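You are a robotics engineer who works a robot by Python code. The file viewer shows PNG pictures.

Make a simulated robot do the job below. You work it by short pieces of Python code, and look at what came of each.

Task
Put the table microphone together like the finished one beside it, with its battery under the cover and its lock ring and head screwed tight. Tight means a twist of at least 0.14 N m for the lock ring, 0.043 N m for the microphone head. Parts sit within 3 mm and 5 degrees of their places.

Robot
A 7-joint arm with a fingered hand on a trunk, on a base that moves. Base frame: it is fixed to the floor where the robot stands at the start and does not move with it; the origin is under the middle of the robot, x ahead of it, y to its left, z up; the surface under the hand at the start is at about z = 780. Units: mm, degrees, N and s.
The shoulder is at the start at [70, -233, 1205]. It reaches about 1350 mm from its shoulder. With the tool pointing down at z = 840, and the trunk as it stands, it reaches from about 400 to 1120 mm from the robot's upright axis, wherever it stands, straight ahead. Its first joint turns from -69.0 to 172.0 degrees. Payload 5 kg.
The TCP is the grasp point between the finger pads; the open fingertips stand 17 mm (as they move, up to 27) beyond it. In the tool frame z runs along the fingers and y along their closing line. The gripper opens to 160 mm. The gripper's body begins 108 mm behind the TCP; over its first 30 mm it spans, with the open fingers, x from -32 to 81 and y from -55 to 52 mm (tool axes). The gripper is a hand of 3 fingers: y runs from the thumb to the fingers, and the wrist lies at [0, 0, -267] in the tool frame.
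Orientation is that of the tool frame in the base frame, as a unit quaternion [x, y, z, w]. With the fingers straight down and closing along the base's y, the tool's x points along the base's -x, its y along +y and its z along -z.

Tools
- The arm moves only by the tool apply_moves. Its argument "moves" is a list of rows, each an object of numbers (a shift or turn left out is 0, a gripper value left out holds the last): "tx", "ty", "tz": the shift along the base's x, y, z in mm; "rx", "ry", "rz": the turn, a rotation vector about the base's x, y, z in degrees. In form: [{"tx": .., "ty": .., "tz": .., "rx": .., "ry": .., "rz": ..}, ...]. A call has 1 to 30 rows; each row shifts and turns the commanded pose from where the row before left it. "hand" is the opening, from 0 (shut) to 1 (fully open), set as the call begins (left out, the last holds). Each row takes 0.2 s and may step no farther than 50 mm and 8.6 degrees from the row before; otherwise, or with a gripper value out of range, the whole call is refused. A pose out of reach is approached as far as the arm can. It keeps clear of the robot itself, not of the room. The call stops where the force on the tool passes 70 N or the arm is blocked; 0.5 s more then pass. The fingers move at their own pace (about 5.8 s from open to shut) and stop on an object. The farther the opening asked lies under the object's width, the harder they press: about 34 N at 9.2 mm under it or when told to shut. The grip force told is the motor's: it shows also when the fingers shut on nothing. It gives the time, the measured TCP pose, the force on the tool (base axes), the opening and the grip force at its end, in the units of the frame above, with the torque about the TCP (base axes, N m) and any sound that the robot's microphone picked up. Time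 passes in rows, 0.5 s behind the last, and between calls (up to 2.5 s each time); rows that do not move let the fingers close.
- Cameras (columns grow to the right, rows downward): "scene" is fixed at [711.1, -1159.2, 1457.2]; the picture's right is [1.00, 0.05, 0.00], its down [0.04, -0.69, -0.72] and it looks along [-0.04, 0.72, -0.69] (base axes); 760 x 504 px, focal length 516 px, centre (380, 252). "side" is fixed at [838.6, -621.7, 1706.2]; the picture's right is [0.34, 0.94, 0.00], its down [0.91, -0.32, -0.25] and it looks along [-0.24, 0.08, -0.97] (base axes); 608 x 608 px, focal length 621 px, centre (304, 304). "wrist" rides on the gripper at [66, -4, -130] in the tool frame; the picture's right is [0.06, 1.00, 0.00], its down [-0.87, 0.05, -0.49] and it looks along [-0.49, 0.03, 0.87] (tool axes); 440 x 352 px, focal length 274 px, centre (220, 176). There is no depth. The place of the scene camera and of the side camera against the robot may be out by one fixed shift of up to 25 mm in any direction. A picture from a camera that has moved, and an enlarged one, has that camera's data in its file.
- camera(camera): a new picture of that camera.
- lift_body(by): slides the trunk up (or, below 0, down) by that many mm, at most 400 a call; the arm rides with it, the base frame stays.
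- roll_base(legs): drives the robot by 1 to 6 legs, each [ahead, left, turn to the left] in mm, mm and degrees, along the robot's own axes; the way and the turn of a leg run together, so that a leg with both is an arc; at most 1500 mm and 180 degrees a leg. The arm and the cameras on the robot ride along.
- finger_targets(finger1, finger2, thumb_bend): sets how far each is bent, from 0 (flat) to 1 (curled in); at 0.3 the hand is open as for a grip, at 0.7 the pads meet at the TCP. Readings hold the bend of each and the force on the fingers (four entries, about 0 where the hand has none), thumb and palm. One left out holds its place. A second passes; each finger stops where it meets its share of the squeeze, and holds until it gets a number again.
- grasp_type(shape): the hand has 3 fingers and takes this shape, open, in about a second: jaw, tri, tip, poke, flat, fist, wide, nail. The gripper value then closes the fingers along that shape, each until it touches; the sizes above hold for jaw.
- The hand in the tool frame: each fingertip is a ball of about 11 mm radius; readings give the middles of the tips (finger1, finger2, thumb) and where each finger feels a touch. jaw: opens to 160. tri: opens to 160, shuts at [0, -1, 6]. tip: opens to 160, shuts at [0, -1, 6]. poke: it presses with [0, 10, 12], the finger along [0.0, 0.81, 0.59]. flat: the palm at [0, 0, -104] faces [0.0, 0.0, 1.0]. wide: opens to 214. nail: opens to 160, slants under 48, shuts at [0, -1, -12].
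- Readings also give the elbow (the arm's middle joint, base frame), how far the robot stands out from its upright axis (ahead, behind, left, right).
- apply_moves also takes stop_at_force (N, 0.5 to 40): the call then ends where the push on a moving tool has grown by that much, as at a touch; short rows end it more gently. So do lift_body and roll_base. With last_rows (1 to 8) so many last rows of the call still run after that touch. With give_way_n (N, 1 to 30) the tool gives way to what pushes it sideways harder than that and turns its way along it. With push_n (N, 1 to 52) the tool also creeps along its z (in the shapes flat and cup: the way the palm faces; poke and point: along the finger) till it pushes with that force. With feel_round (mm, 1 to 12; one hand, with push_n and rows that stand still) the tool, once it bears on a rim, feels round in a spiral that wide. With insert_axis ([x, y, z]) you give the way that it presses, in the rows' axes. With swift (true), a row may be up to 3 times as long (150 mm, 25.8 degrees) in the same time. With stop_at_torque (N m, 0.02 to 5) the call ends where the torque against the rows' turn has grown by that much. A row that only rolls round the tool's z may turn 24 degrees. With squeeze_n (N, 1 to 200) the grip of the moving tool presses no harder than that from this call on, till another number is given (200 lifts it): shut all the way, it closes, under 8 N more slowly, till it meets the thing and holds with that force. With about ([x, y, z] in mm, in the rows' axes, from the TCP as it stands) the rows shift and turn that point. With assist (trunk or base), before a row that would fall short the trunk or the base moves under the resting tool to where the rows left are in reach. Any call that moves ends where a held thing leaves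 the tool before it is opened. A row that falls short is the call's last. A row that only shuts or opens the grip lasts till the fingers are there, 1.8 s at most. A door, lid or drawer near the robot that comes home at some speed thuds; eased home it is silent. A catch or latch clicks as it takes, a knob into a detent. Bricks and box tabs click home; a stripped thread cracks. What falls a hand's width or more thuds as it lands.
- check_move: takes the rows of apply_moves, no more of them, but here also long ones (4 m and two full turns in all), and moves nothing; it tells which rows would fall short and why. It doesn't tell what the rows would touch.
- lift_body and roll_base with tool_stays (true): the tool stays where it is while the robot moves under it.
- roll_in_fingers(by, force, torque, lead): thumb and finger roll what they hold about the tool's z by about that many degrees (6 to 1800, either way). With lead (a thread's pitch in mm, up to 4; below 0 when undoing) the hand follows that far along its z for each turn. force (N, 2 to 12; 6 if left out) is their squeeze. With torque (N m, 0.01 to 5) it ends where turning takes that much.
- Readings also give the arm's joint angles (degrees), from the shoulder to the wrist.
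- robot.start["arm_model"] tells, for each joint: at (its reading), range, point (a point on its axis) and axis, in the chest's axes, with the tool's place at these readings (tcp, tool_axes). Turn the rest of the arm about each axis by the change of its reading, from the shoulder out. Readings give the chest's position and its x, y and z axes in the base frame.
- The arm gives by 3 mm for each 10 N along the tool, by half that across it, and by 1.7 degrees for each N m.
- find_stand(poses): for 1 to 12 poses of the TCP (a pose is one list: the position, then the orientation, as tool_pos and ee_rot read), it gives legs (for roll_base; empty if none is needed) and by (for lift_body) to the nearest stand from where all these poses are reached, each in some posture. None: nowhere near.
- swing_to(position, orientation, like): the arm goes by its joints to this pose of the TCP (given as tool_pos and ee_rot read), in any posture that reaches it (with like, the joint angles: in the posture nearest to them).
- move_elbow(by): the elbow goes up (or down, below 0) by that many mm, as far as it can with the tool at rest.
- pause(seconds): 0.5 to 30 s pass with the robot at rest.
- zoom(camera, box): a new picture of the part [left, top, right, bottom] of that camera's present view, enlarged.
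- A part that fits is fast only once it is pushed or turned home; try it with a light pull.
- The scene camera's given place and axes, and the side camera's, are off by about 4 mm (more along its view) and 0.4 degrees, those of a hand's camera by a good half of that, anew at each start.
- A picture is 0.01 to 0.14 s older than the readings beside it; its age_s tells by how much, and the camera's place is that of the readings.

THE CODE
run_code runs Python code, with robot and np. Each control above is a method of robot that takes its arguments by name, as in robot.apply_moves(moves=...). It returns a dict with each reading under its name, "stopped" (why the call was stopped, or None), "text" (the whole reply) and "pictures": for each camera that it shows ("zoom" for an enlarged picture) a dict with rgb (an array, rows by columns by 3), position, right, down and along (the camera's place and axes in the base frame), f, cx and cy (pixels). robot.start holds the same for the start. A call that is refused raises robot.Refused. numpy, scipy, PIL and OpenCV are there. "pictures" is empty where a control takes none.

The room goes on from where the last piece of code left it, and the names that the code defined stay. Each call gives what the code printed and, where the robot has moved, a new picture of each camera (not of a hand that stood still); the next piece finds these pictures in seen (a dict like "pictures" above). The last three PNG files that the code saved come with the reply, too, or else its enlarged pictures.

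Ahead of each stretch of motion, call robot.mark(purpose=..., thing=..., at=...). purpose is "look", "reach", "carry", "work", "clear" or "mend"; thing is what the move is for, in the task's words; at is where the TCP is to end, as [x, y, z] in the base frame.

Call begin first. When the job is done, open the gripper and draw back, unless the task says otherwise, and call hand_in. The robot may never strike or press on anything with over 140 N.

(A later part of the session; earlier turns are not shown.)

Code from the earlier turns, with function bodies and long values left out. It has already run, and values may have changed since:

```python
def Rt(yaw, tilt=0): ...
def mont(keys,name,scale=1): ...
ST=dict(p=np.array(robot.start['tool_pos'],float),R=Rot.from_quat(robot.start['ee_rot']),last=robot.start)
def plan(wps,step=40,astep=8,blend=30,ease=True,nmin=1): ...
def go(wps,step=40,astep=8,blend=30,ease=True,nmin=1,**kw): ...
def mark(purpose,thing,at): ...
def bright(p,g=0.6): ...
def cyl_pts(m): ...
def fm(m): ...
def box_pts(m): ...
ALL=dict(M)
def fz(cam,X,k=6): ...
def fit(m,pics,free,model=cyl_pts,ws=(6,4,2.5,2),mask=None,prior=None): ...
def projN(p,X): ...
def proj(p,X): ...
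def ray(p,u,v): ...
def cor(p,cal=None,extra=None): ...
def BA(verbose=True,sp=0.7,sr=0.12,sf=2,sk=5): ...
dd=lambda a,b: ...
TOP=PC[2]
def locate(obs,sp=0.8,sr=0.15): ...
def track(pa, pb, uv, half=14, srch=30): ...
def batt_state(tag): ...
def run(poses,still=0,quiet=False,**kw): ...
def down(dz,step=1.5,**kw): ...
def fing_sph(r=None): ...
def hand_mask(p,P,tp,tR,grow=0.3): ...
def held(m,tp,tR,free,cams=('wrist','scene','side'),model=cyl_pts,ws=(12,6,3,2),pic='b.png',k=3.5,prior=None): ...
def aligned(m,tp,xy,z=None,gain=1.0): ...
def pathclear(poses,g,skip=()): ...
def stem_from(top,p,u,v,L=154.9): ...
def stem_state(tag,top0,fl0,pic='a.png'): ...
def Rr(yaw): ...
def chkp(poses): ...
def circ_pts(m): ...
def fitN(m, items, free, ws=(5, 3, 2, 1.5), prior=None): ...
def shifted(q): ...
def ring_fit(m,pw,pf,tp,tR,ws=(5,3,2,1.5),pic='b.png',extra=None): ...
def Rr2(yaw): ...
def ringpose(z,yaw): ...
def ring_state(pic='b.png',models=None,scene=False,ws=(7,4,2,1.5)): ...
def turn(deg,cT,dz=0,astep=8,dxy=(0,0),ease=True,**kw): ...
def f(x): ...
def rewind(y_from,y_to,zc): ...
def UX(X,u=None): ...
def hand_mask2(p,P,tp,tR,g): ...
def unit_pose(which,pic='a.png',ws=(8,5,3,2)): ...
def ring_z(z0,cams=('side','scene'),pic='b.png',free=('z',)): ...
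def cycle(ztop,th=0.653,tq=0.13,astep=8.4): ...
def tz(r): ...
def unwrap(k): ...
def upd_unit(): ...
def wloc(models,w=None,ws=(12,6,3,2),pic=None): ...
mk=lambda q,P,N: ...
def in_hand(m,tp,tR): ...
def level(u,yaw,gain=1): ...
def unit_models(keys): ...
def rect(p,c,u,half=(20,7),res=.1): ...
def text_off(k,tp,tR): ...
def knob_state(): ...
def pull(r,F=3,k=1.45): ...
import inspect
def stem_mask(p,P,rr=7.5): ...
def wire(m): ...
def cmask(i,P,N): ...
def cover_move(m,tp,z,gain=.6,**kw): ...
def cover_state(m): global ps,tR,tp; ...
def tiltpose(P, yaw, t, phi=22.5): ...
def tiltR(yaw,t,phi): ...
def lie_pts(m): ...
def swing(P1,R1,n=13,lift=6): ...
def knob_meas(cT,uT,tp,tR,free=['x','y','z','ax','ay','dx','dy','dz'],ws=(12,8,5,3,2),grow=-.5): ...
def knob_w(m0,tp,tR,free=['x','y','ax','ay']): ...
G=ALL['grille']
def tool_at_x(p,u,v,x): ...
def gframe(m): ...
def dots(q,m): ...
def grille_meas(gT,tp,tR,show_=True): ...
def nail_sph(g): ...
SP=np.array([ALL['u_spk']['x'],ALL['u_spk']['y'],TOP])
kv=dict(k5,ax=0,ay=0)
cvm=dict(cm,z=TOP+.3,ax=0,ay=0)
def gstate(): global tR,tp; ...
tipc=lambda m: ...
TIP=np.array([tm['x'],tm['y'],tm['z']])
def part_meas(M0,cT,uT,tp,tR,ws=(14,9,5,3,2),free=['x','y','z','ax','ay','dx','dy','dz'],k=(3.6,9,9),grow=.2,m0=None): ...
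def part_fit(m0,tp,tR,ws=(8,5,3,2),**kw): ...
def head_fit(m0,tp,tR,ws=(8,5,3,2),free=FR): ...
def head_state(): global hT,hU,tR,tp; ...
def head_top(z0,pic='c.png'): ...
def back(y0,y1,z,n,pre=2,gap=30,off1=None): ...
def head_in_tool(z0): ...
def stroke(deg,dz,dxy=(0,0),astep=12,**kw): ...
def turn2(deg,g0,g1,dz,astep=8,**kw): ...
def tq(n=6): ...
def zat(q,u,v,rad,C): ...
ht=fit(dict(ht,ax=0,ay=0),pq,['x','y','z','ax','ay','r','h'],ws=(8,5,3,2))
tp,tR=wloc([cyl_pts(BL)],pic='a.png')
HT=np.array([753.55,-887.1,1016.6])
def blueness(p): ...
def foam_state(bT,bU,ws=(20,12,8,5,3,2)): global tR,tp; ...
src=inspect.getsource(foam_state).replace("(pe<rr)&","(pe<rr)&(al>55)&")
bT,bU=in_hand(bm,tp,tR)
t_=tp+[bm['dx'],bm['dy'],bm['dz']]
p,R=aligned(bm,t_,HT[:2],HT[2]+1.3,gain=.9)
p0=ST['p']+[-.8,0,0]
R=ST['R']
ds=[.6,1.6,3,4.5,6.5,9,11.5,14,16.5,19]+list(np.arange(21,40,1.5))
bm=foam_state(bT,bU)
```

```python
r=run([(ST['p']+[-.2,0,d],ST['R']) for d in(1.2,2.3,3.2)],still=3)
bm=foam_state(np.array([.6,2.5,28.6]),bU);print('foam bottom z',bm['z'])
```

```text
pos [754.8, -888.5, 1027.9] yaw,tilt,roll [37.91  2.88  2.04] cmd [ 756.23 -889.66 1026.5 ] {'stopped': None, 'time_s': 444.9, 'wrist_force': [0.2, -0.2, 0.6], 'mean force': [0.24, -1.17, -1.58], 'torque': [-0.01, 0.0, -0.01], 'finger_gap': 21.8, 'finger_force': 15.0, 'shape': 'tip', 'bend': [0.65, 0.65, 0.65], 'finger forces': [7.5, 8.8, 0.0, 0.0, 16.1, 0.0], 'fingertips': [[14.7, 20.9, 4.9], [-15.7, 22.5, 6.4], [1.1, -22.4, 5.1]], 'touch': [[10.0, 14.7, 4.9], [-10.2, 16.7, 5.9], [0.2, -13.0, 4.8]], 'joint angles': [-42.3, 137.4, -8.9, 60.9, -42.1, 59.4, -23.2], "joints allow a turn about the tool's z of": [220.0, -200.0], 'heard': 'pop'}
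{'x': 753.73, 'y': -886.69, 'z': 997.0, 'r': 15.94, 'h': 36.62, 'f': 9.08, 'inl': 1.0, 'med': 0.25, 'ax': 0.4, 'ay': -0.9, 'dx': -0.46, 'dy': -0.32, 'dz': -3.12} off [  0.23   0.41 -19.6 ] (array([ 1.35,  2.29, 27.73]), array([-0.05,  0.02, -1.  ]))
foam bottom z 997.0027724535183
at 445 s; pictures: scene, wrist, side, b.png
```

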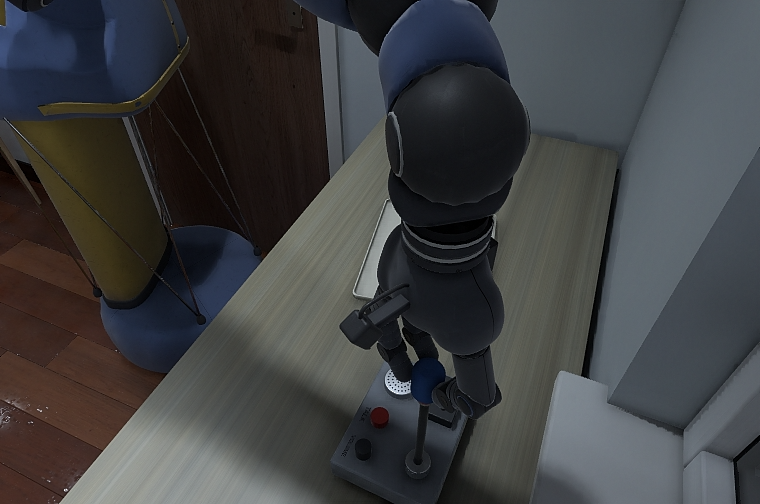

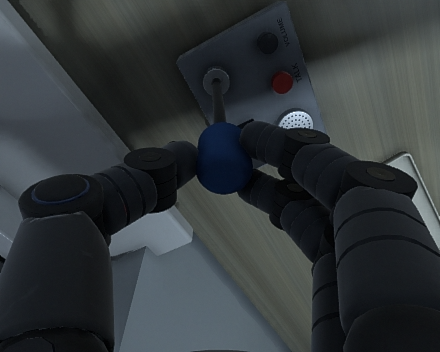

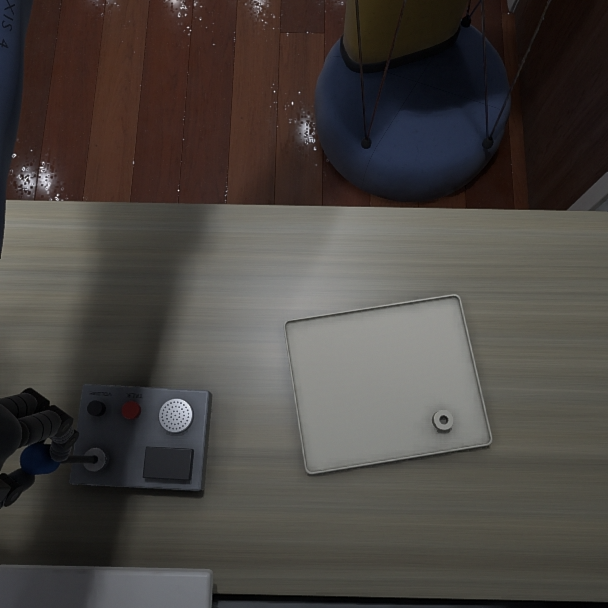

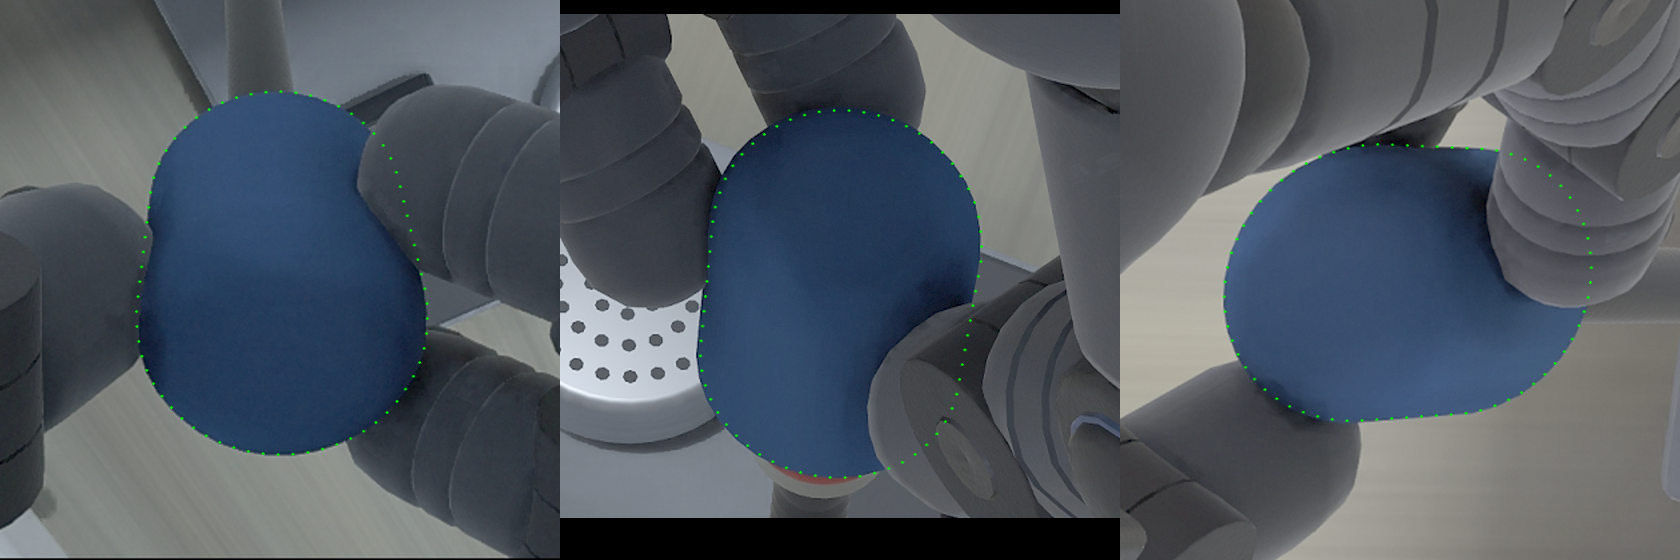

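```python
mark('mend','foam cap',[756,-889.5,1047])
p0=ST['p']+[-.1,-.3,0];R=ST['R']
r=run([(p0+[0,0,d],R) for d in(2.5,7,12,17,20,21.5)])
bm=foam_state(np.array([.6,2.5,29]),bU);print('foam bottom z',bm['z'])
hh=fit(dict(ht,ax=0,ay=0),[cor(fz('scene',TIP+[0,0,4],10))],['x','y'],ws=(6,4,2),mask=lambda i,P,N:((P[:,1]-P[:,1].min())/np.ptp(P[:,1]))>.6);print('head',hh['x'],hh['y'],ht['x'],ht['y'])
```

```text
pos [755.4, -890.9, 1047.1] yaw,tilt,roll [37.91  2.88  2.04] cmd [ 756.13 -889.96 1048.  ] {'stopped': None, 'time_s': 446.4, 'wrist_force': [0.2, -0.1, 0.5], 'torque': [0.0, 0.0, 0.02], 'finger_gap': 21.7, 'finger_force': 15.4, 'shape': 'tip', 'bend': [0.65, 0.64, 0.65], 'finger forces': [7.3, 8.7, 0.0, 0.0, 14.9, 0.0], 'fingertips': [[14.7, 20.9, 4.9], [-14.9, 22.2, 6.4], [1.1, -22.4, 5.1]], 'touch': [[10.3, 14.3, 4.7], [-9.6, 16.1, 6.6], [-0.6, -13.6, 4.7]], 'joint angles': [-41.4, 138.3, -10.1, 60.2, -42.4, 61.1, -23.7], "joints allow a turn about the tool's z of": [220.0, -200.0]}
{'x': 752.43, 'y': -887.69, 'z': 1017.73, 'r': 15.94, 'h': 36.62, 'f': 9.08, 'inl': 1.0, 'med': 0.17, 'ax': 1.65, 'ay': -0.52, 'dx': -0.65, 'dy': 0.04, 'dz': -1.66} off [-1.07 -0.59  1.13] (array([ 1.13,  2.49, 28.78]), array([-0.07,  0.01, -1.  ]))
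foam bottom z 1017.7254422859494
head 753.4443895517327 -887.2841096609679 753.4650666394976 -887.3228527550249
at 446 s; pictures: scene, wrist, side, b.png
```

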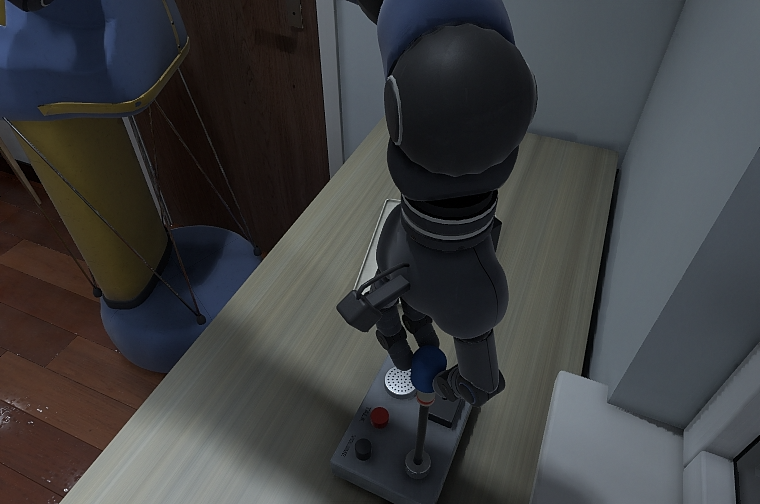

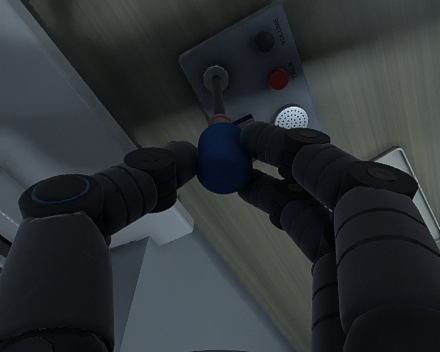

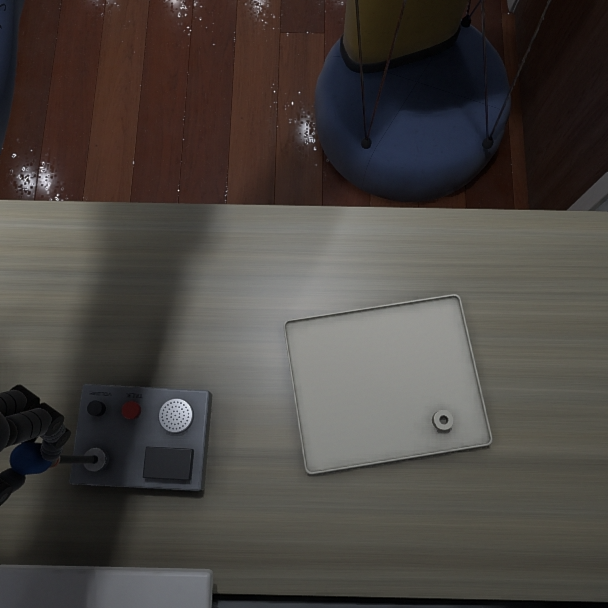

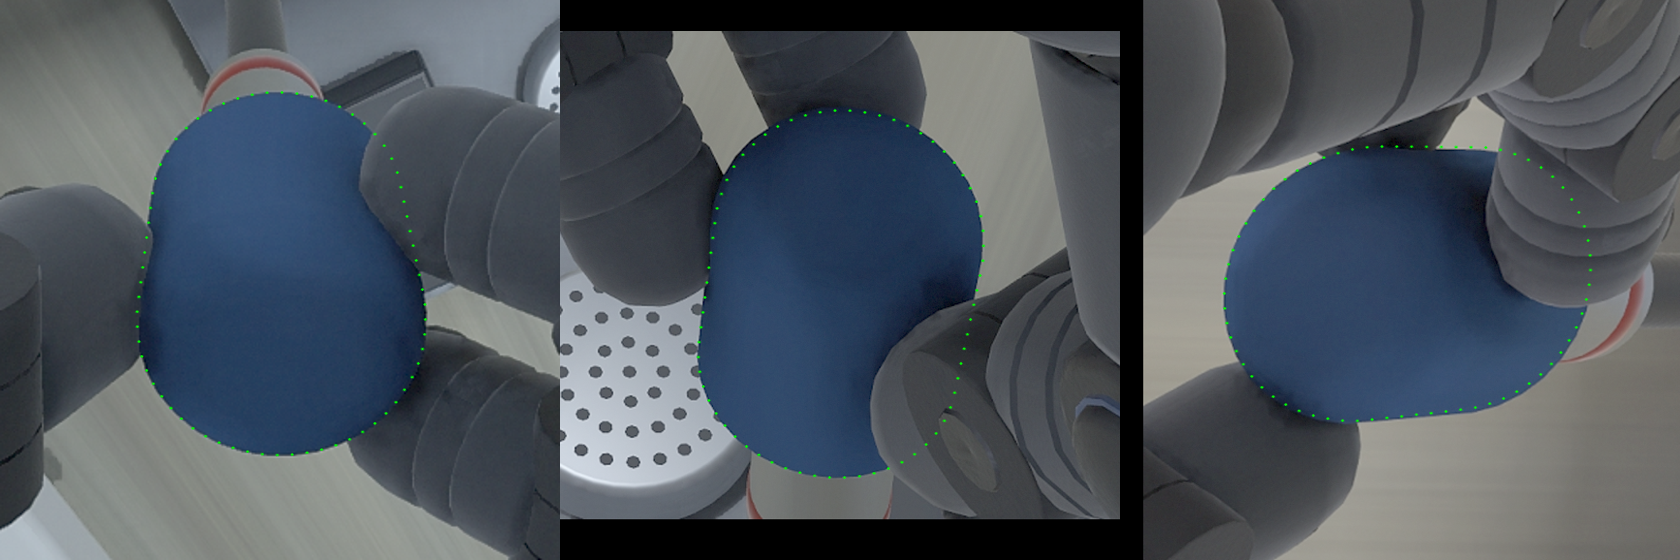

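```python
bT,bU=in_hand(bm,tp,tR);t_=tp+[bm['dx'],bm['dy'],bm['dz']]
p,R=aligned(bm,t_,HT[:2]-[.2,.1],None,gain=.7);p0=ST['p']+p-t_
mark('work','foam cap',[755.5,-889.5,1024])
ds=[0,1,2.5,4.3,6.5,9,11.5,14,16.5,19]+list(np.arange(21,40,1.5))
r=run([(p0-[0,0,d],R) for d in ds],stop_at_force=14,hand=0,squeeze_n=22)
bm=foam_state(bT,bU);print('foam bottom z',bm['z'])
```

```text
pos [755.4, -888.9, 1025.1] yaw,tilt,roll [37.78  3.52  1.1 ] cmd [ 756.42 -889.28 1025.1 ] {'stopped': "stopped in row 19: the force on the tool changed by as much as was asked; the commanded pose now lies on the row's line, as far along as the tool got", 'time_s': 450.7, 'wrist_force': [0.4, -0.6, 3.5], 'torque': [0.0, 0.0, 0.0], 'finger_gap': 22.3, 'finger_force': 22.7, 'shape': 'tip', 'bend': [0.65, 0.65, 0.65], 'finger forces': [10.5, 12.6, 0.1, 0.0, 21.9, 0.1], 'fingertips': [[14.7, 20.9, 4.9], [-16.0, 21.8, 6.1], [0.2, -21.1, 3.9]], 'touch': [[10.1, 15.2, 5.4], [-9.8, 15.8, 6.2], [-0.2, -13.6, 4.9]], 'joint angles': [-41.4, 136.7, -8.6, 62.0, -41.4, 57.6, -22.6], "joints allow a turn about the tool's z of": [220.0, -200.0], 'heard': 'snap', 'stopped in row 19': "the force on the tool changed by as much as was asked; the commanded pose now lies on the row's line, as far along as the tool got"}
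{'x': 753.98, 'y': -887.43, 'z': 994.91, 'r': 15.94, 'h': 36.62, 'f': 9.08, 'inl': 1.0, 'med': 0.21, 'ax': 0.03, 'ay': -0.3, 'dx': 0.04, 'dy': -0.11, 'dz': -2.4} off [  0.48  -0.33 -21.69] (array([ 1.65,  2.62, 27.21]), array([-0.06,  0.01, -1.  ]))
foam bottom z 994.9120486382991
at 451 s; pictures: scene, wrist, side, b.png
```

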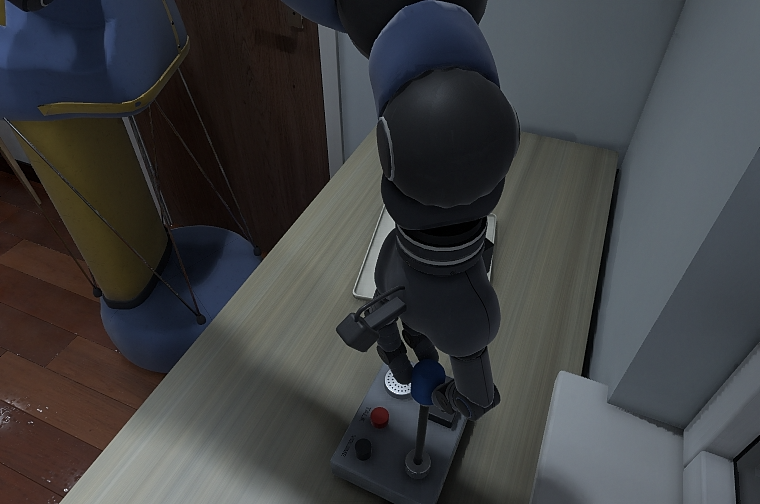

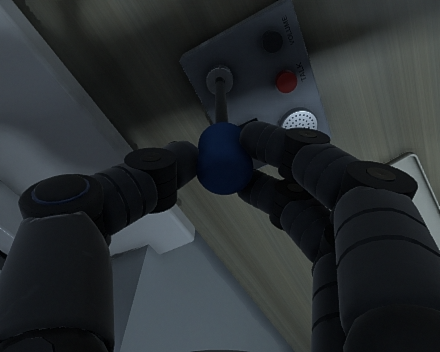

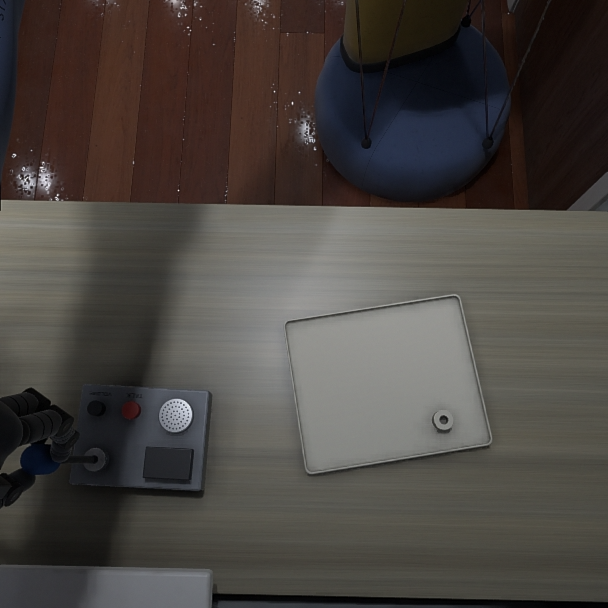

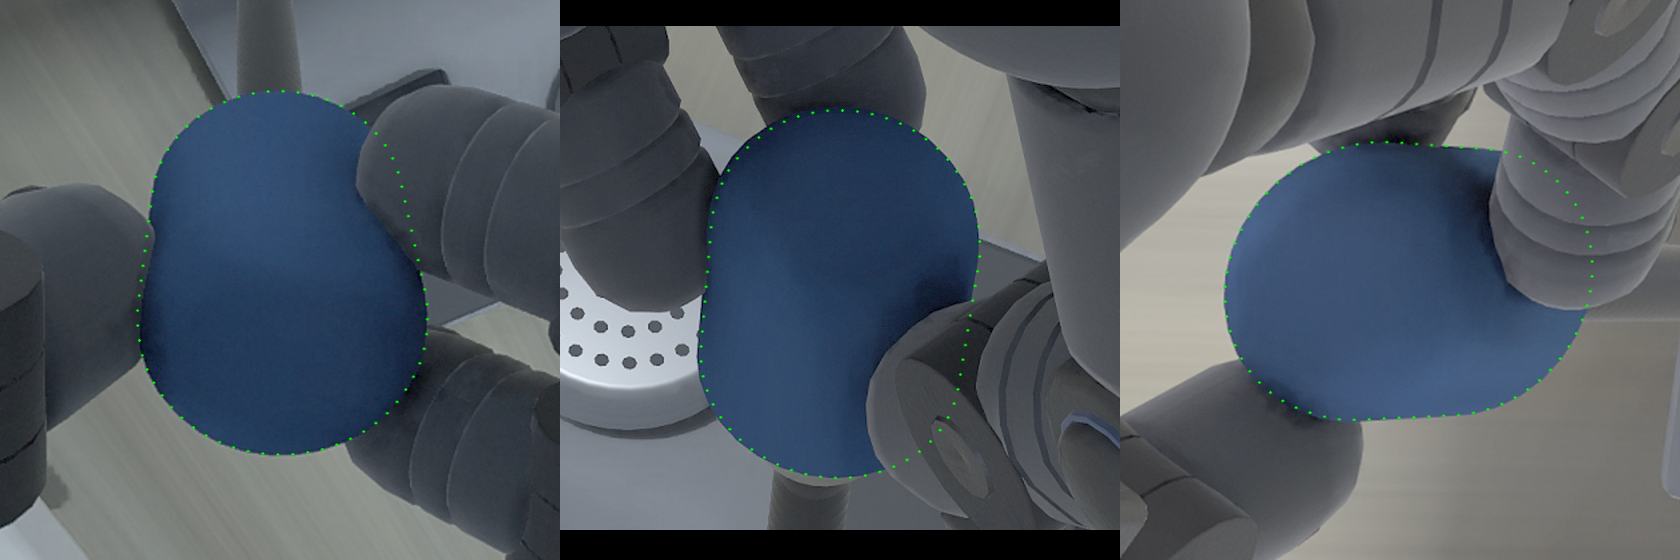

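```python
for d in(.8,.4,.35,.3,.3,.3):
    r=run([(ST['p']+[0,0,d],ST['R'])],still=2,quiet=True);f=(r['mean force'][2]*2+r['wrist_force'][2])/3;print(d,r['mean force'],r['wrist_force'],r.get('heard'))
    if f<-.7 or r.get('heard'): break
bm=foam_state(bT,bU);print('foam bottom z',bm['z'])
```

```text
0.8 [-0.52, -1.21, 1.58] [-0.2, -0.8, 0.7] None
0.4 [0.8, -1.82, 0.57] [1.2, -2.4, 1.2] None
0.35 [1.86, -1.85, 0.26] [1.6, -1.9, -0.1] None
0.3 [1.41, -2.3, -0.08] [0.8, -2.1, 1.2] None
0.3 [0.26, -0.04, -1.71] [0.6, 0.7, -2.5] None
{'x': 753.72, 'y': -887.32, 'z': 994.91, 'r': 15.94, 'h': 36.62, 'f': 9.08, 'inl': 1.0, 'med': 0.24, 'ax': -0.05, 'ay': -0.33, 'dx': -0.26, 'dy': 0.13, 'dz': -2.5} off [  0.22  -0.22 -21.69] (array([ 1.62,  2.26, 27.59]), array([-0.06,  0.01, -1.  ]))
foam bottom z 994.9128588278232
at 455 s; pictures: scene, wrist, side, b.png
```

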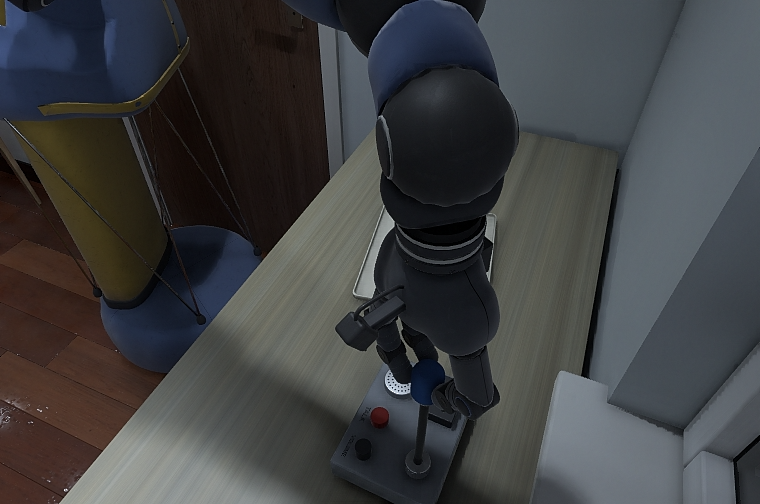

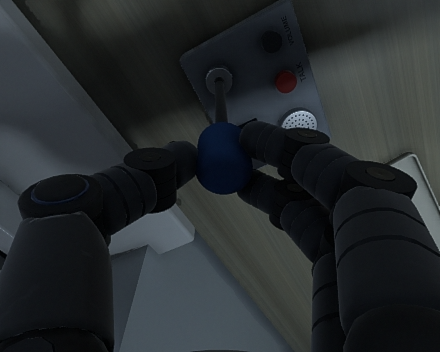

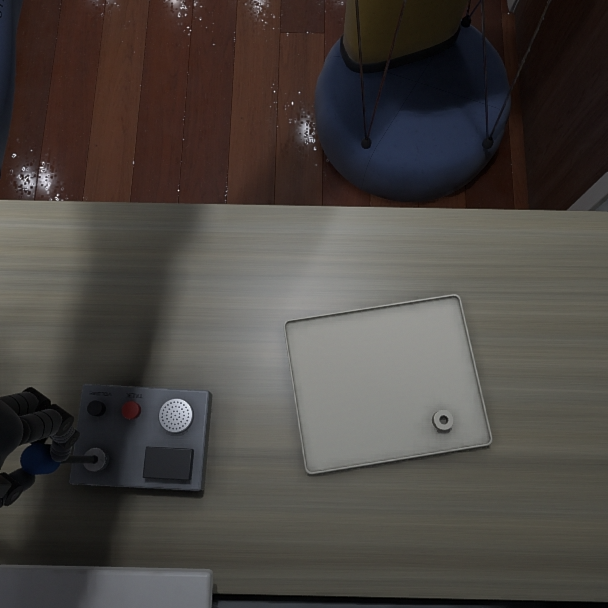

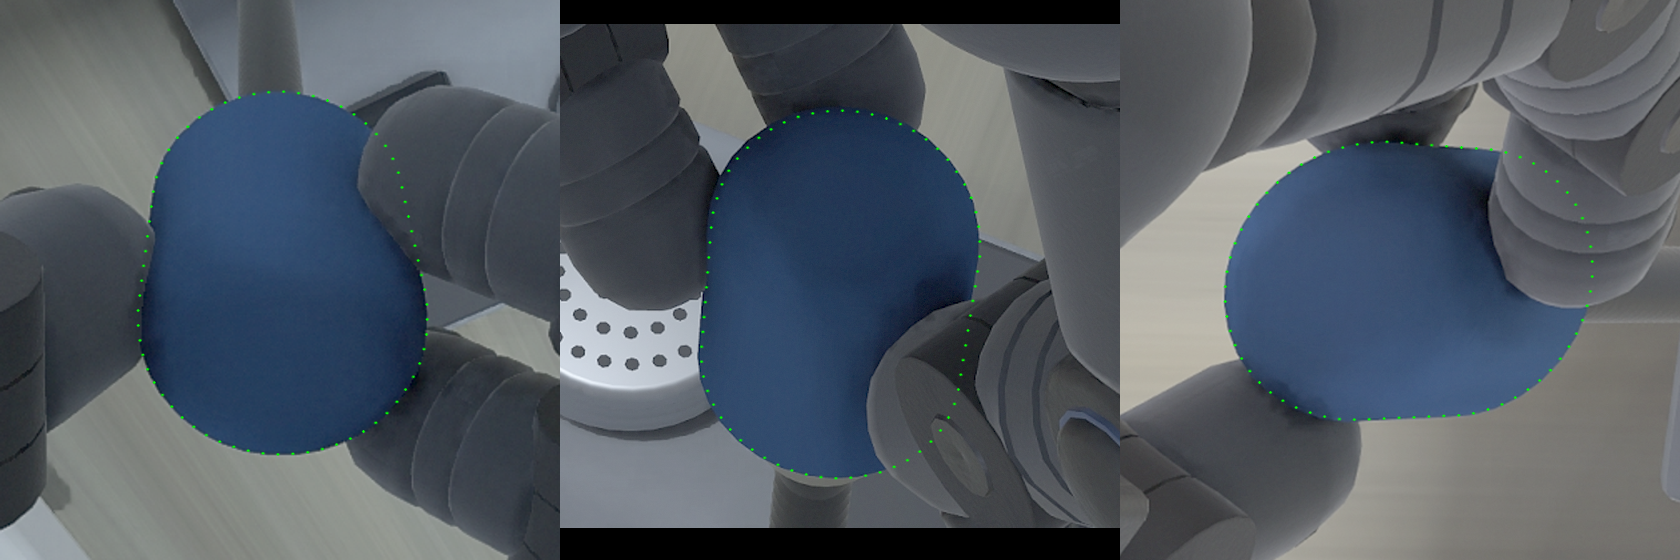

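```python
mark('clear','foam cap',[700,-690,1100])
r=run([(ST['p']-[0,0,1.4],ST['R'])]);
r=run([],still=4,hand=48/160)
```

```text
pos [755.3, -888.6, 1025.5] yaw,tilt,roll [37.68  3.34  0.92] cmd [ 756.42 -889.28 1025.85] {'stopped': None, 'time_s': 455.5, 'wrist_force': [-0.4, -2.2, -0.6], 'torque': [-0.09, 0.02, 0.0], 'finger_gap': 22.2, 'finger_force': 22.0, 'shape': 'tip', 'bend': [0.65, 0.65, 0.65], 'finger forces': [10.1, 11.3, 0.1, 0.0, 20.0, 0.0], 'fingertips': [[14.8, 20.6, 5.8], [-16.0, 21.8, 6.1], [0.2, -22.4, 4.2]], 'touch': [[10.5, 15.5, 5.7], [-10.6, 15.8, 6.5], [-0.1, -13.2, 5.5]], 'joint angles': [-41.2, 136.7, -8.6, 62.3, -41.5, 57.4, -22.5], "joints allow a turn about the tool's z of": [220.0, -200.0]}
pos [754.9, -888.5, 1023.9] yaw,tilt,roll [37.82  3.53  1.1 ] cmd [ 756.42 -889.28 1025.85] {'stopped': None, 'time_s': 457.2, 'wrist_force': [-0.1, 0.2, -0.4], 'mean force': [0.01, -0.31, -0.05], 'torque': [0.0, 0.03, -0.02], 'finger_gap': 47.4, 'finger_force': 0.1, 'shape': 'tip', 'bend': [0.58, 0.58, 0.58], 'finger forces': [0.0, 0.1, 0.0, 0.1, 0.0, 0.0], 'fingertips': [[15.8, 35.4, 7.3], [-15.6, 33.9, 7.2], [0.3, -36.6, 4.8]], 'joint angles': [-41.2, 136.7, -8.6, 62.2, -41.5, 57.5, -22.5], "joints allow a turn about the tool's z of": [220.0, -200.0]}
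at 457 s; pictures: scene, wrist, side
```

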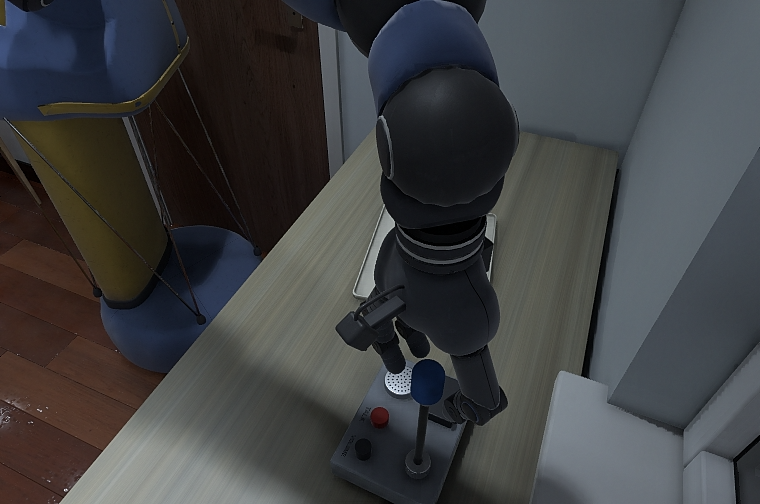

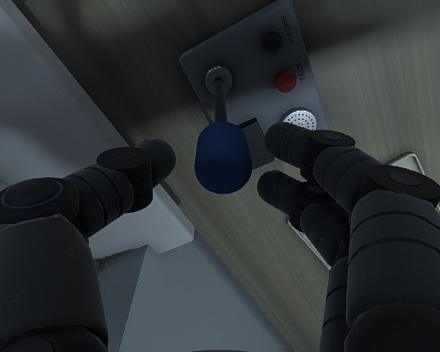

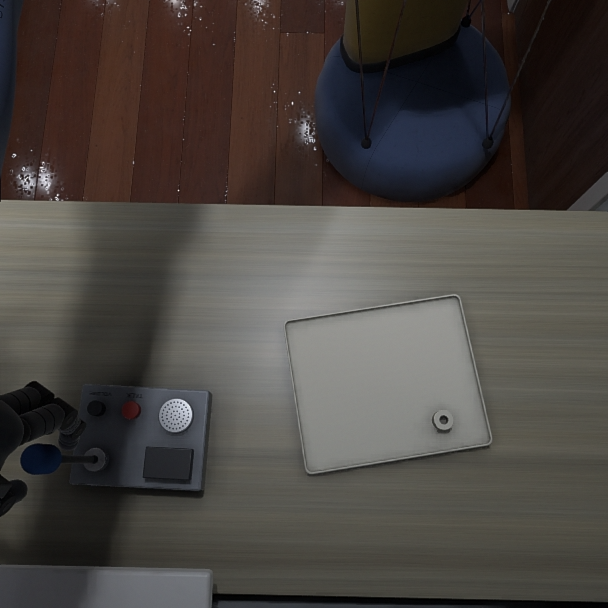

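```python
ALL['u_foam']=dict(bm);ST['p']=np.array([755.2,-888.6,1024])
poses=plan([(ST['p']+[0,0,62],None),(np.array([700,-690,1100.]),Rt(30))],step=30,blend=14);print(pathclear(poses,48),pathclear(poses,100),chkp(poses))
r=run(poses,hand=.7)
unit_pose([('scene','red'),('side','red'),('side','ringtop'),('scene','ringtop')],pic='c.png');
def chk(name,m,model=cyl_pts,free=['x','y','z','ax','ay'],f=lambda p:p):
    c=model(m).mean(0);ps_=[f(cor(fz('scene',c,8))),f(cor(fz('side',c,8)))];m2=fit(m,ps_,['x','y'],model=model,ws=(16,10,5));m2=fit(m2,ps_,free,model=model,ws=(5,3,2))
    print(name,{k:round(float(m2[k]),2) for k in free+['med']});return m2
g_=chk('grille',dict(G,x=SP[0]+1,y=SP[1]-1,z=TOP,ax=0,ay=0));k_=chk('knob',dict(kv));c_=chk('cover',dict(cvm,a=67.8),box_pts,['x','y','z','a']);f_=chk('foam',dict(bm),f=blueness)
mont([bright(cor(fz('scene',[742,-845,860],3)),.55),bright(cor(fz('side',[742,-850,860],2.8)),.55)],'a.png')
```

```text
[(9, 'u_foam'), (18, 'u_foam'), (38, 'u_foam'), (39, 'u_foam'), (43, 'u_foam'), (57, 'u_foam'), (79, 'u_foam'), (104, 'u_foam'), (129, 'u_foam'), (146, 'u_foam'), (152, 'u_foam')] [(33, 'u_foam'), (39, 'u_foam'), (51, 'u_foam'), (42, 'u_foam'), (41, 'u_foam'), (47, 'u_foam'), (63, 'u_foam'), (84, 'u_foam'), (109, 'u_foam'), (125, 'u_foam'), (132, 'u_foam')] every row is in reach
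pos [701.4, -689.4, 1099.2] yaw,tilt,roll [29.91 -0.03 -0.11] cmd [ 700. -690. 1100.] {'stopped': None, 'time_s': 460.0, 'wrist_force': [0.4, -0.2, 0.3], 'torque': [0.03, 0.03, -0.02], 'finger_gap': 108.7, 'finger_force': 0.0, 'shape': 'tip', 'bend': [0.42, 0.42, 0.43], 'finger forces': [0.1, 0.0, 0.1, 0.1, 0.0, 0.1], 'fingertips': [[14.6, 65.8, 6.1], [-15.1, 67.1, 5.4], [-0.4, -66.4, 5.2]], 'joint angles': [-23.2, 136.3, 4.0, 90.1, -62.2, 41.1, -7.4], "joints allow a turn about the tool's z of": [180.0, -170.0]}
unit {'ux': -2.72, 'uy': -1.82, 'ua': -1.56, 'med': 0.26}
grille {'x': 731.48, 'y': -770.42, 'z': 816.7, 'ax': 0.03, 'ay': -1.15, 'med': 0.36}
knob {'x': 686.49, 'y': -871.02, 'z': 817.87, 'ax': -0.31, 'ay': -0.13, 'med': 0.27}
cover {'x': 789.97, 'y': -797.33, 'z': 816.97, 'a': 68.18, 'med': 0.41}
foam {'x': 753.81, 'y': -887.32, 'z': 995.1, 'ax': -0.0, 'ay': -0.21, 'med': 0.25}
at 460 s; pictures: scene, wrist, side, c.png, a.png
```

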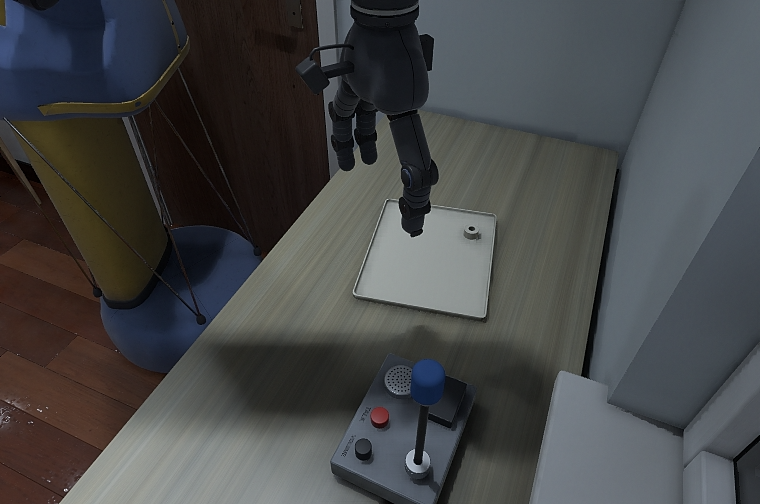

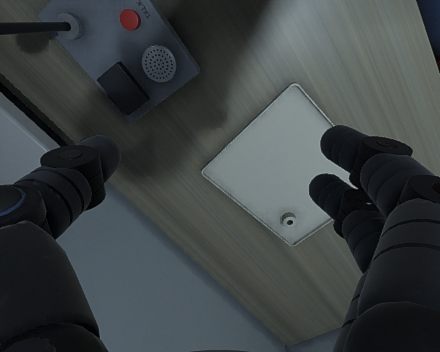

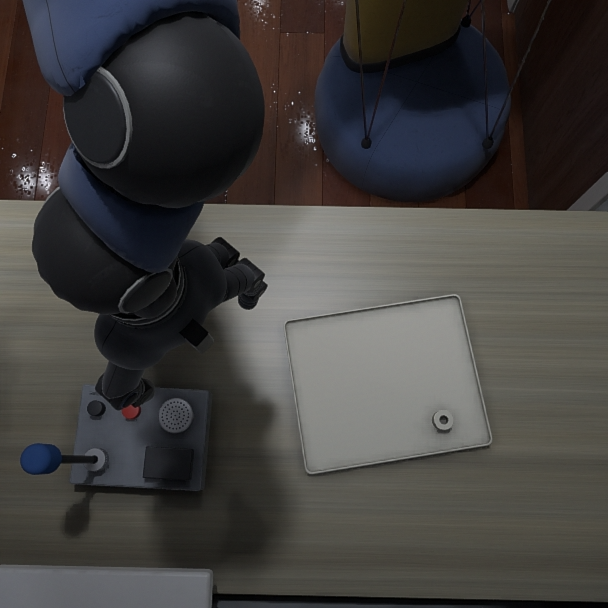

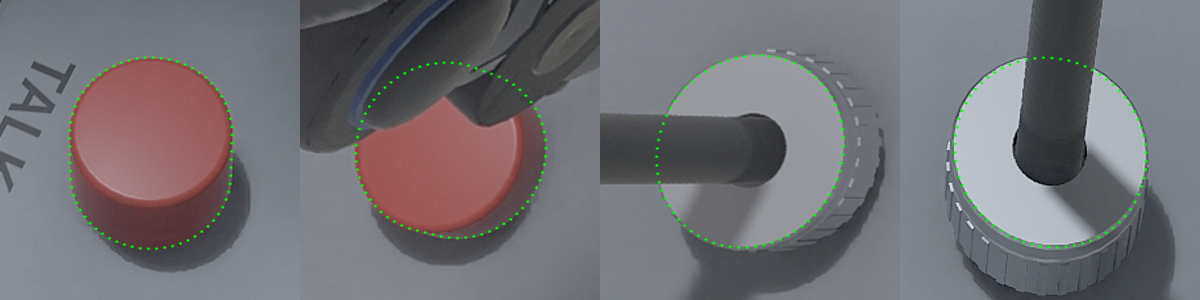

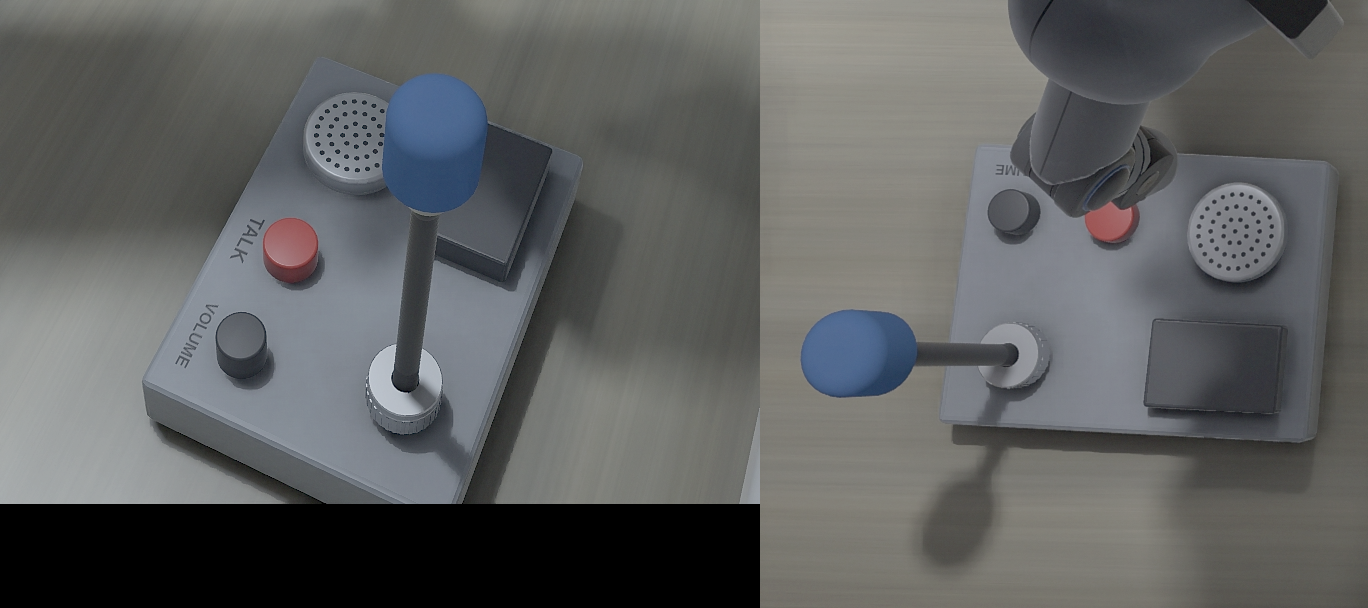

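Request:
hand_in()

```text
Handed in.
```

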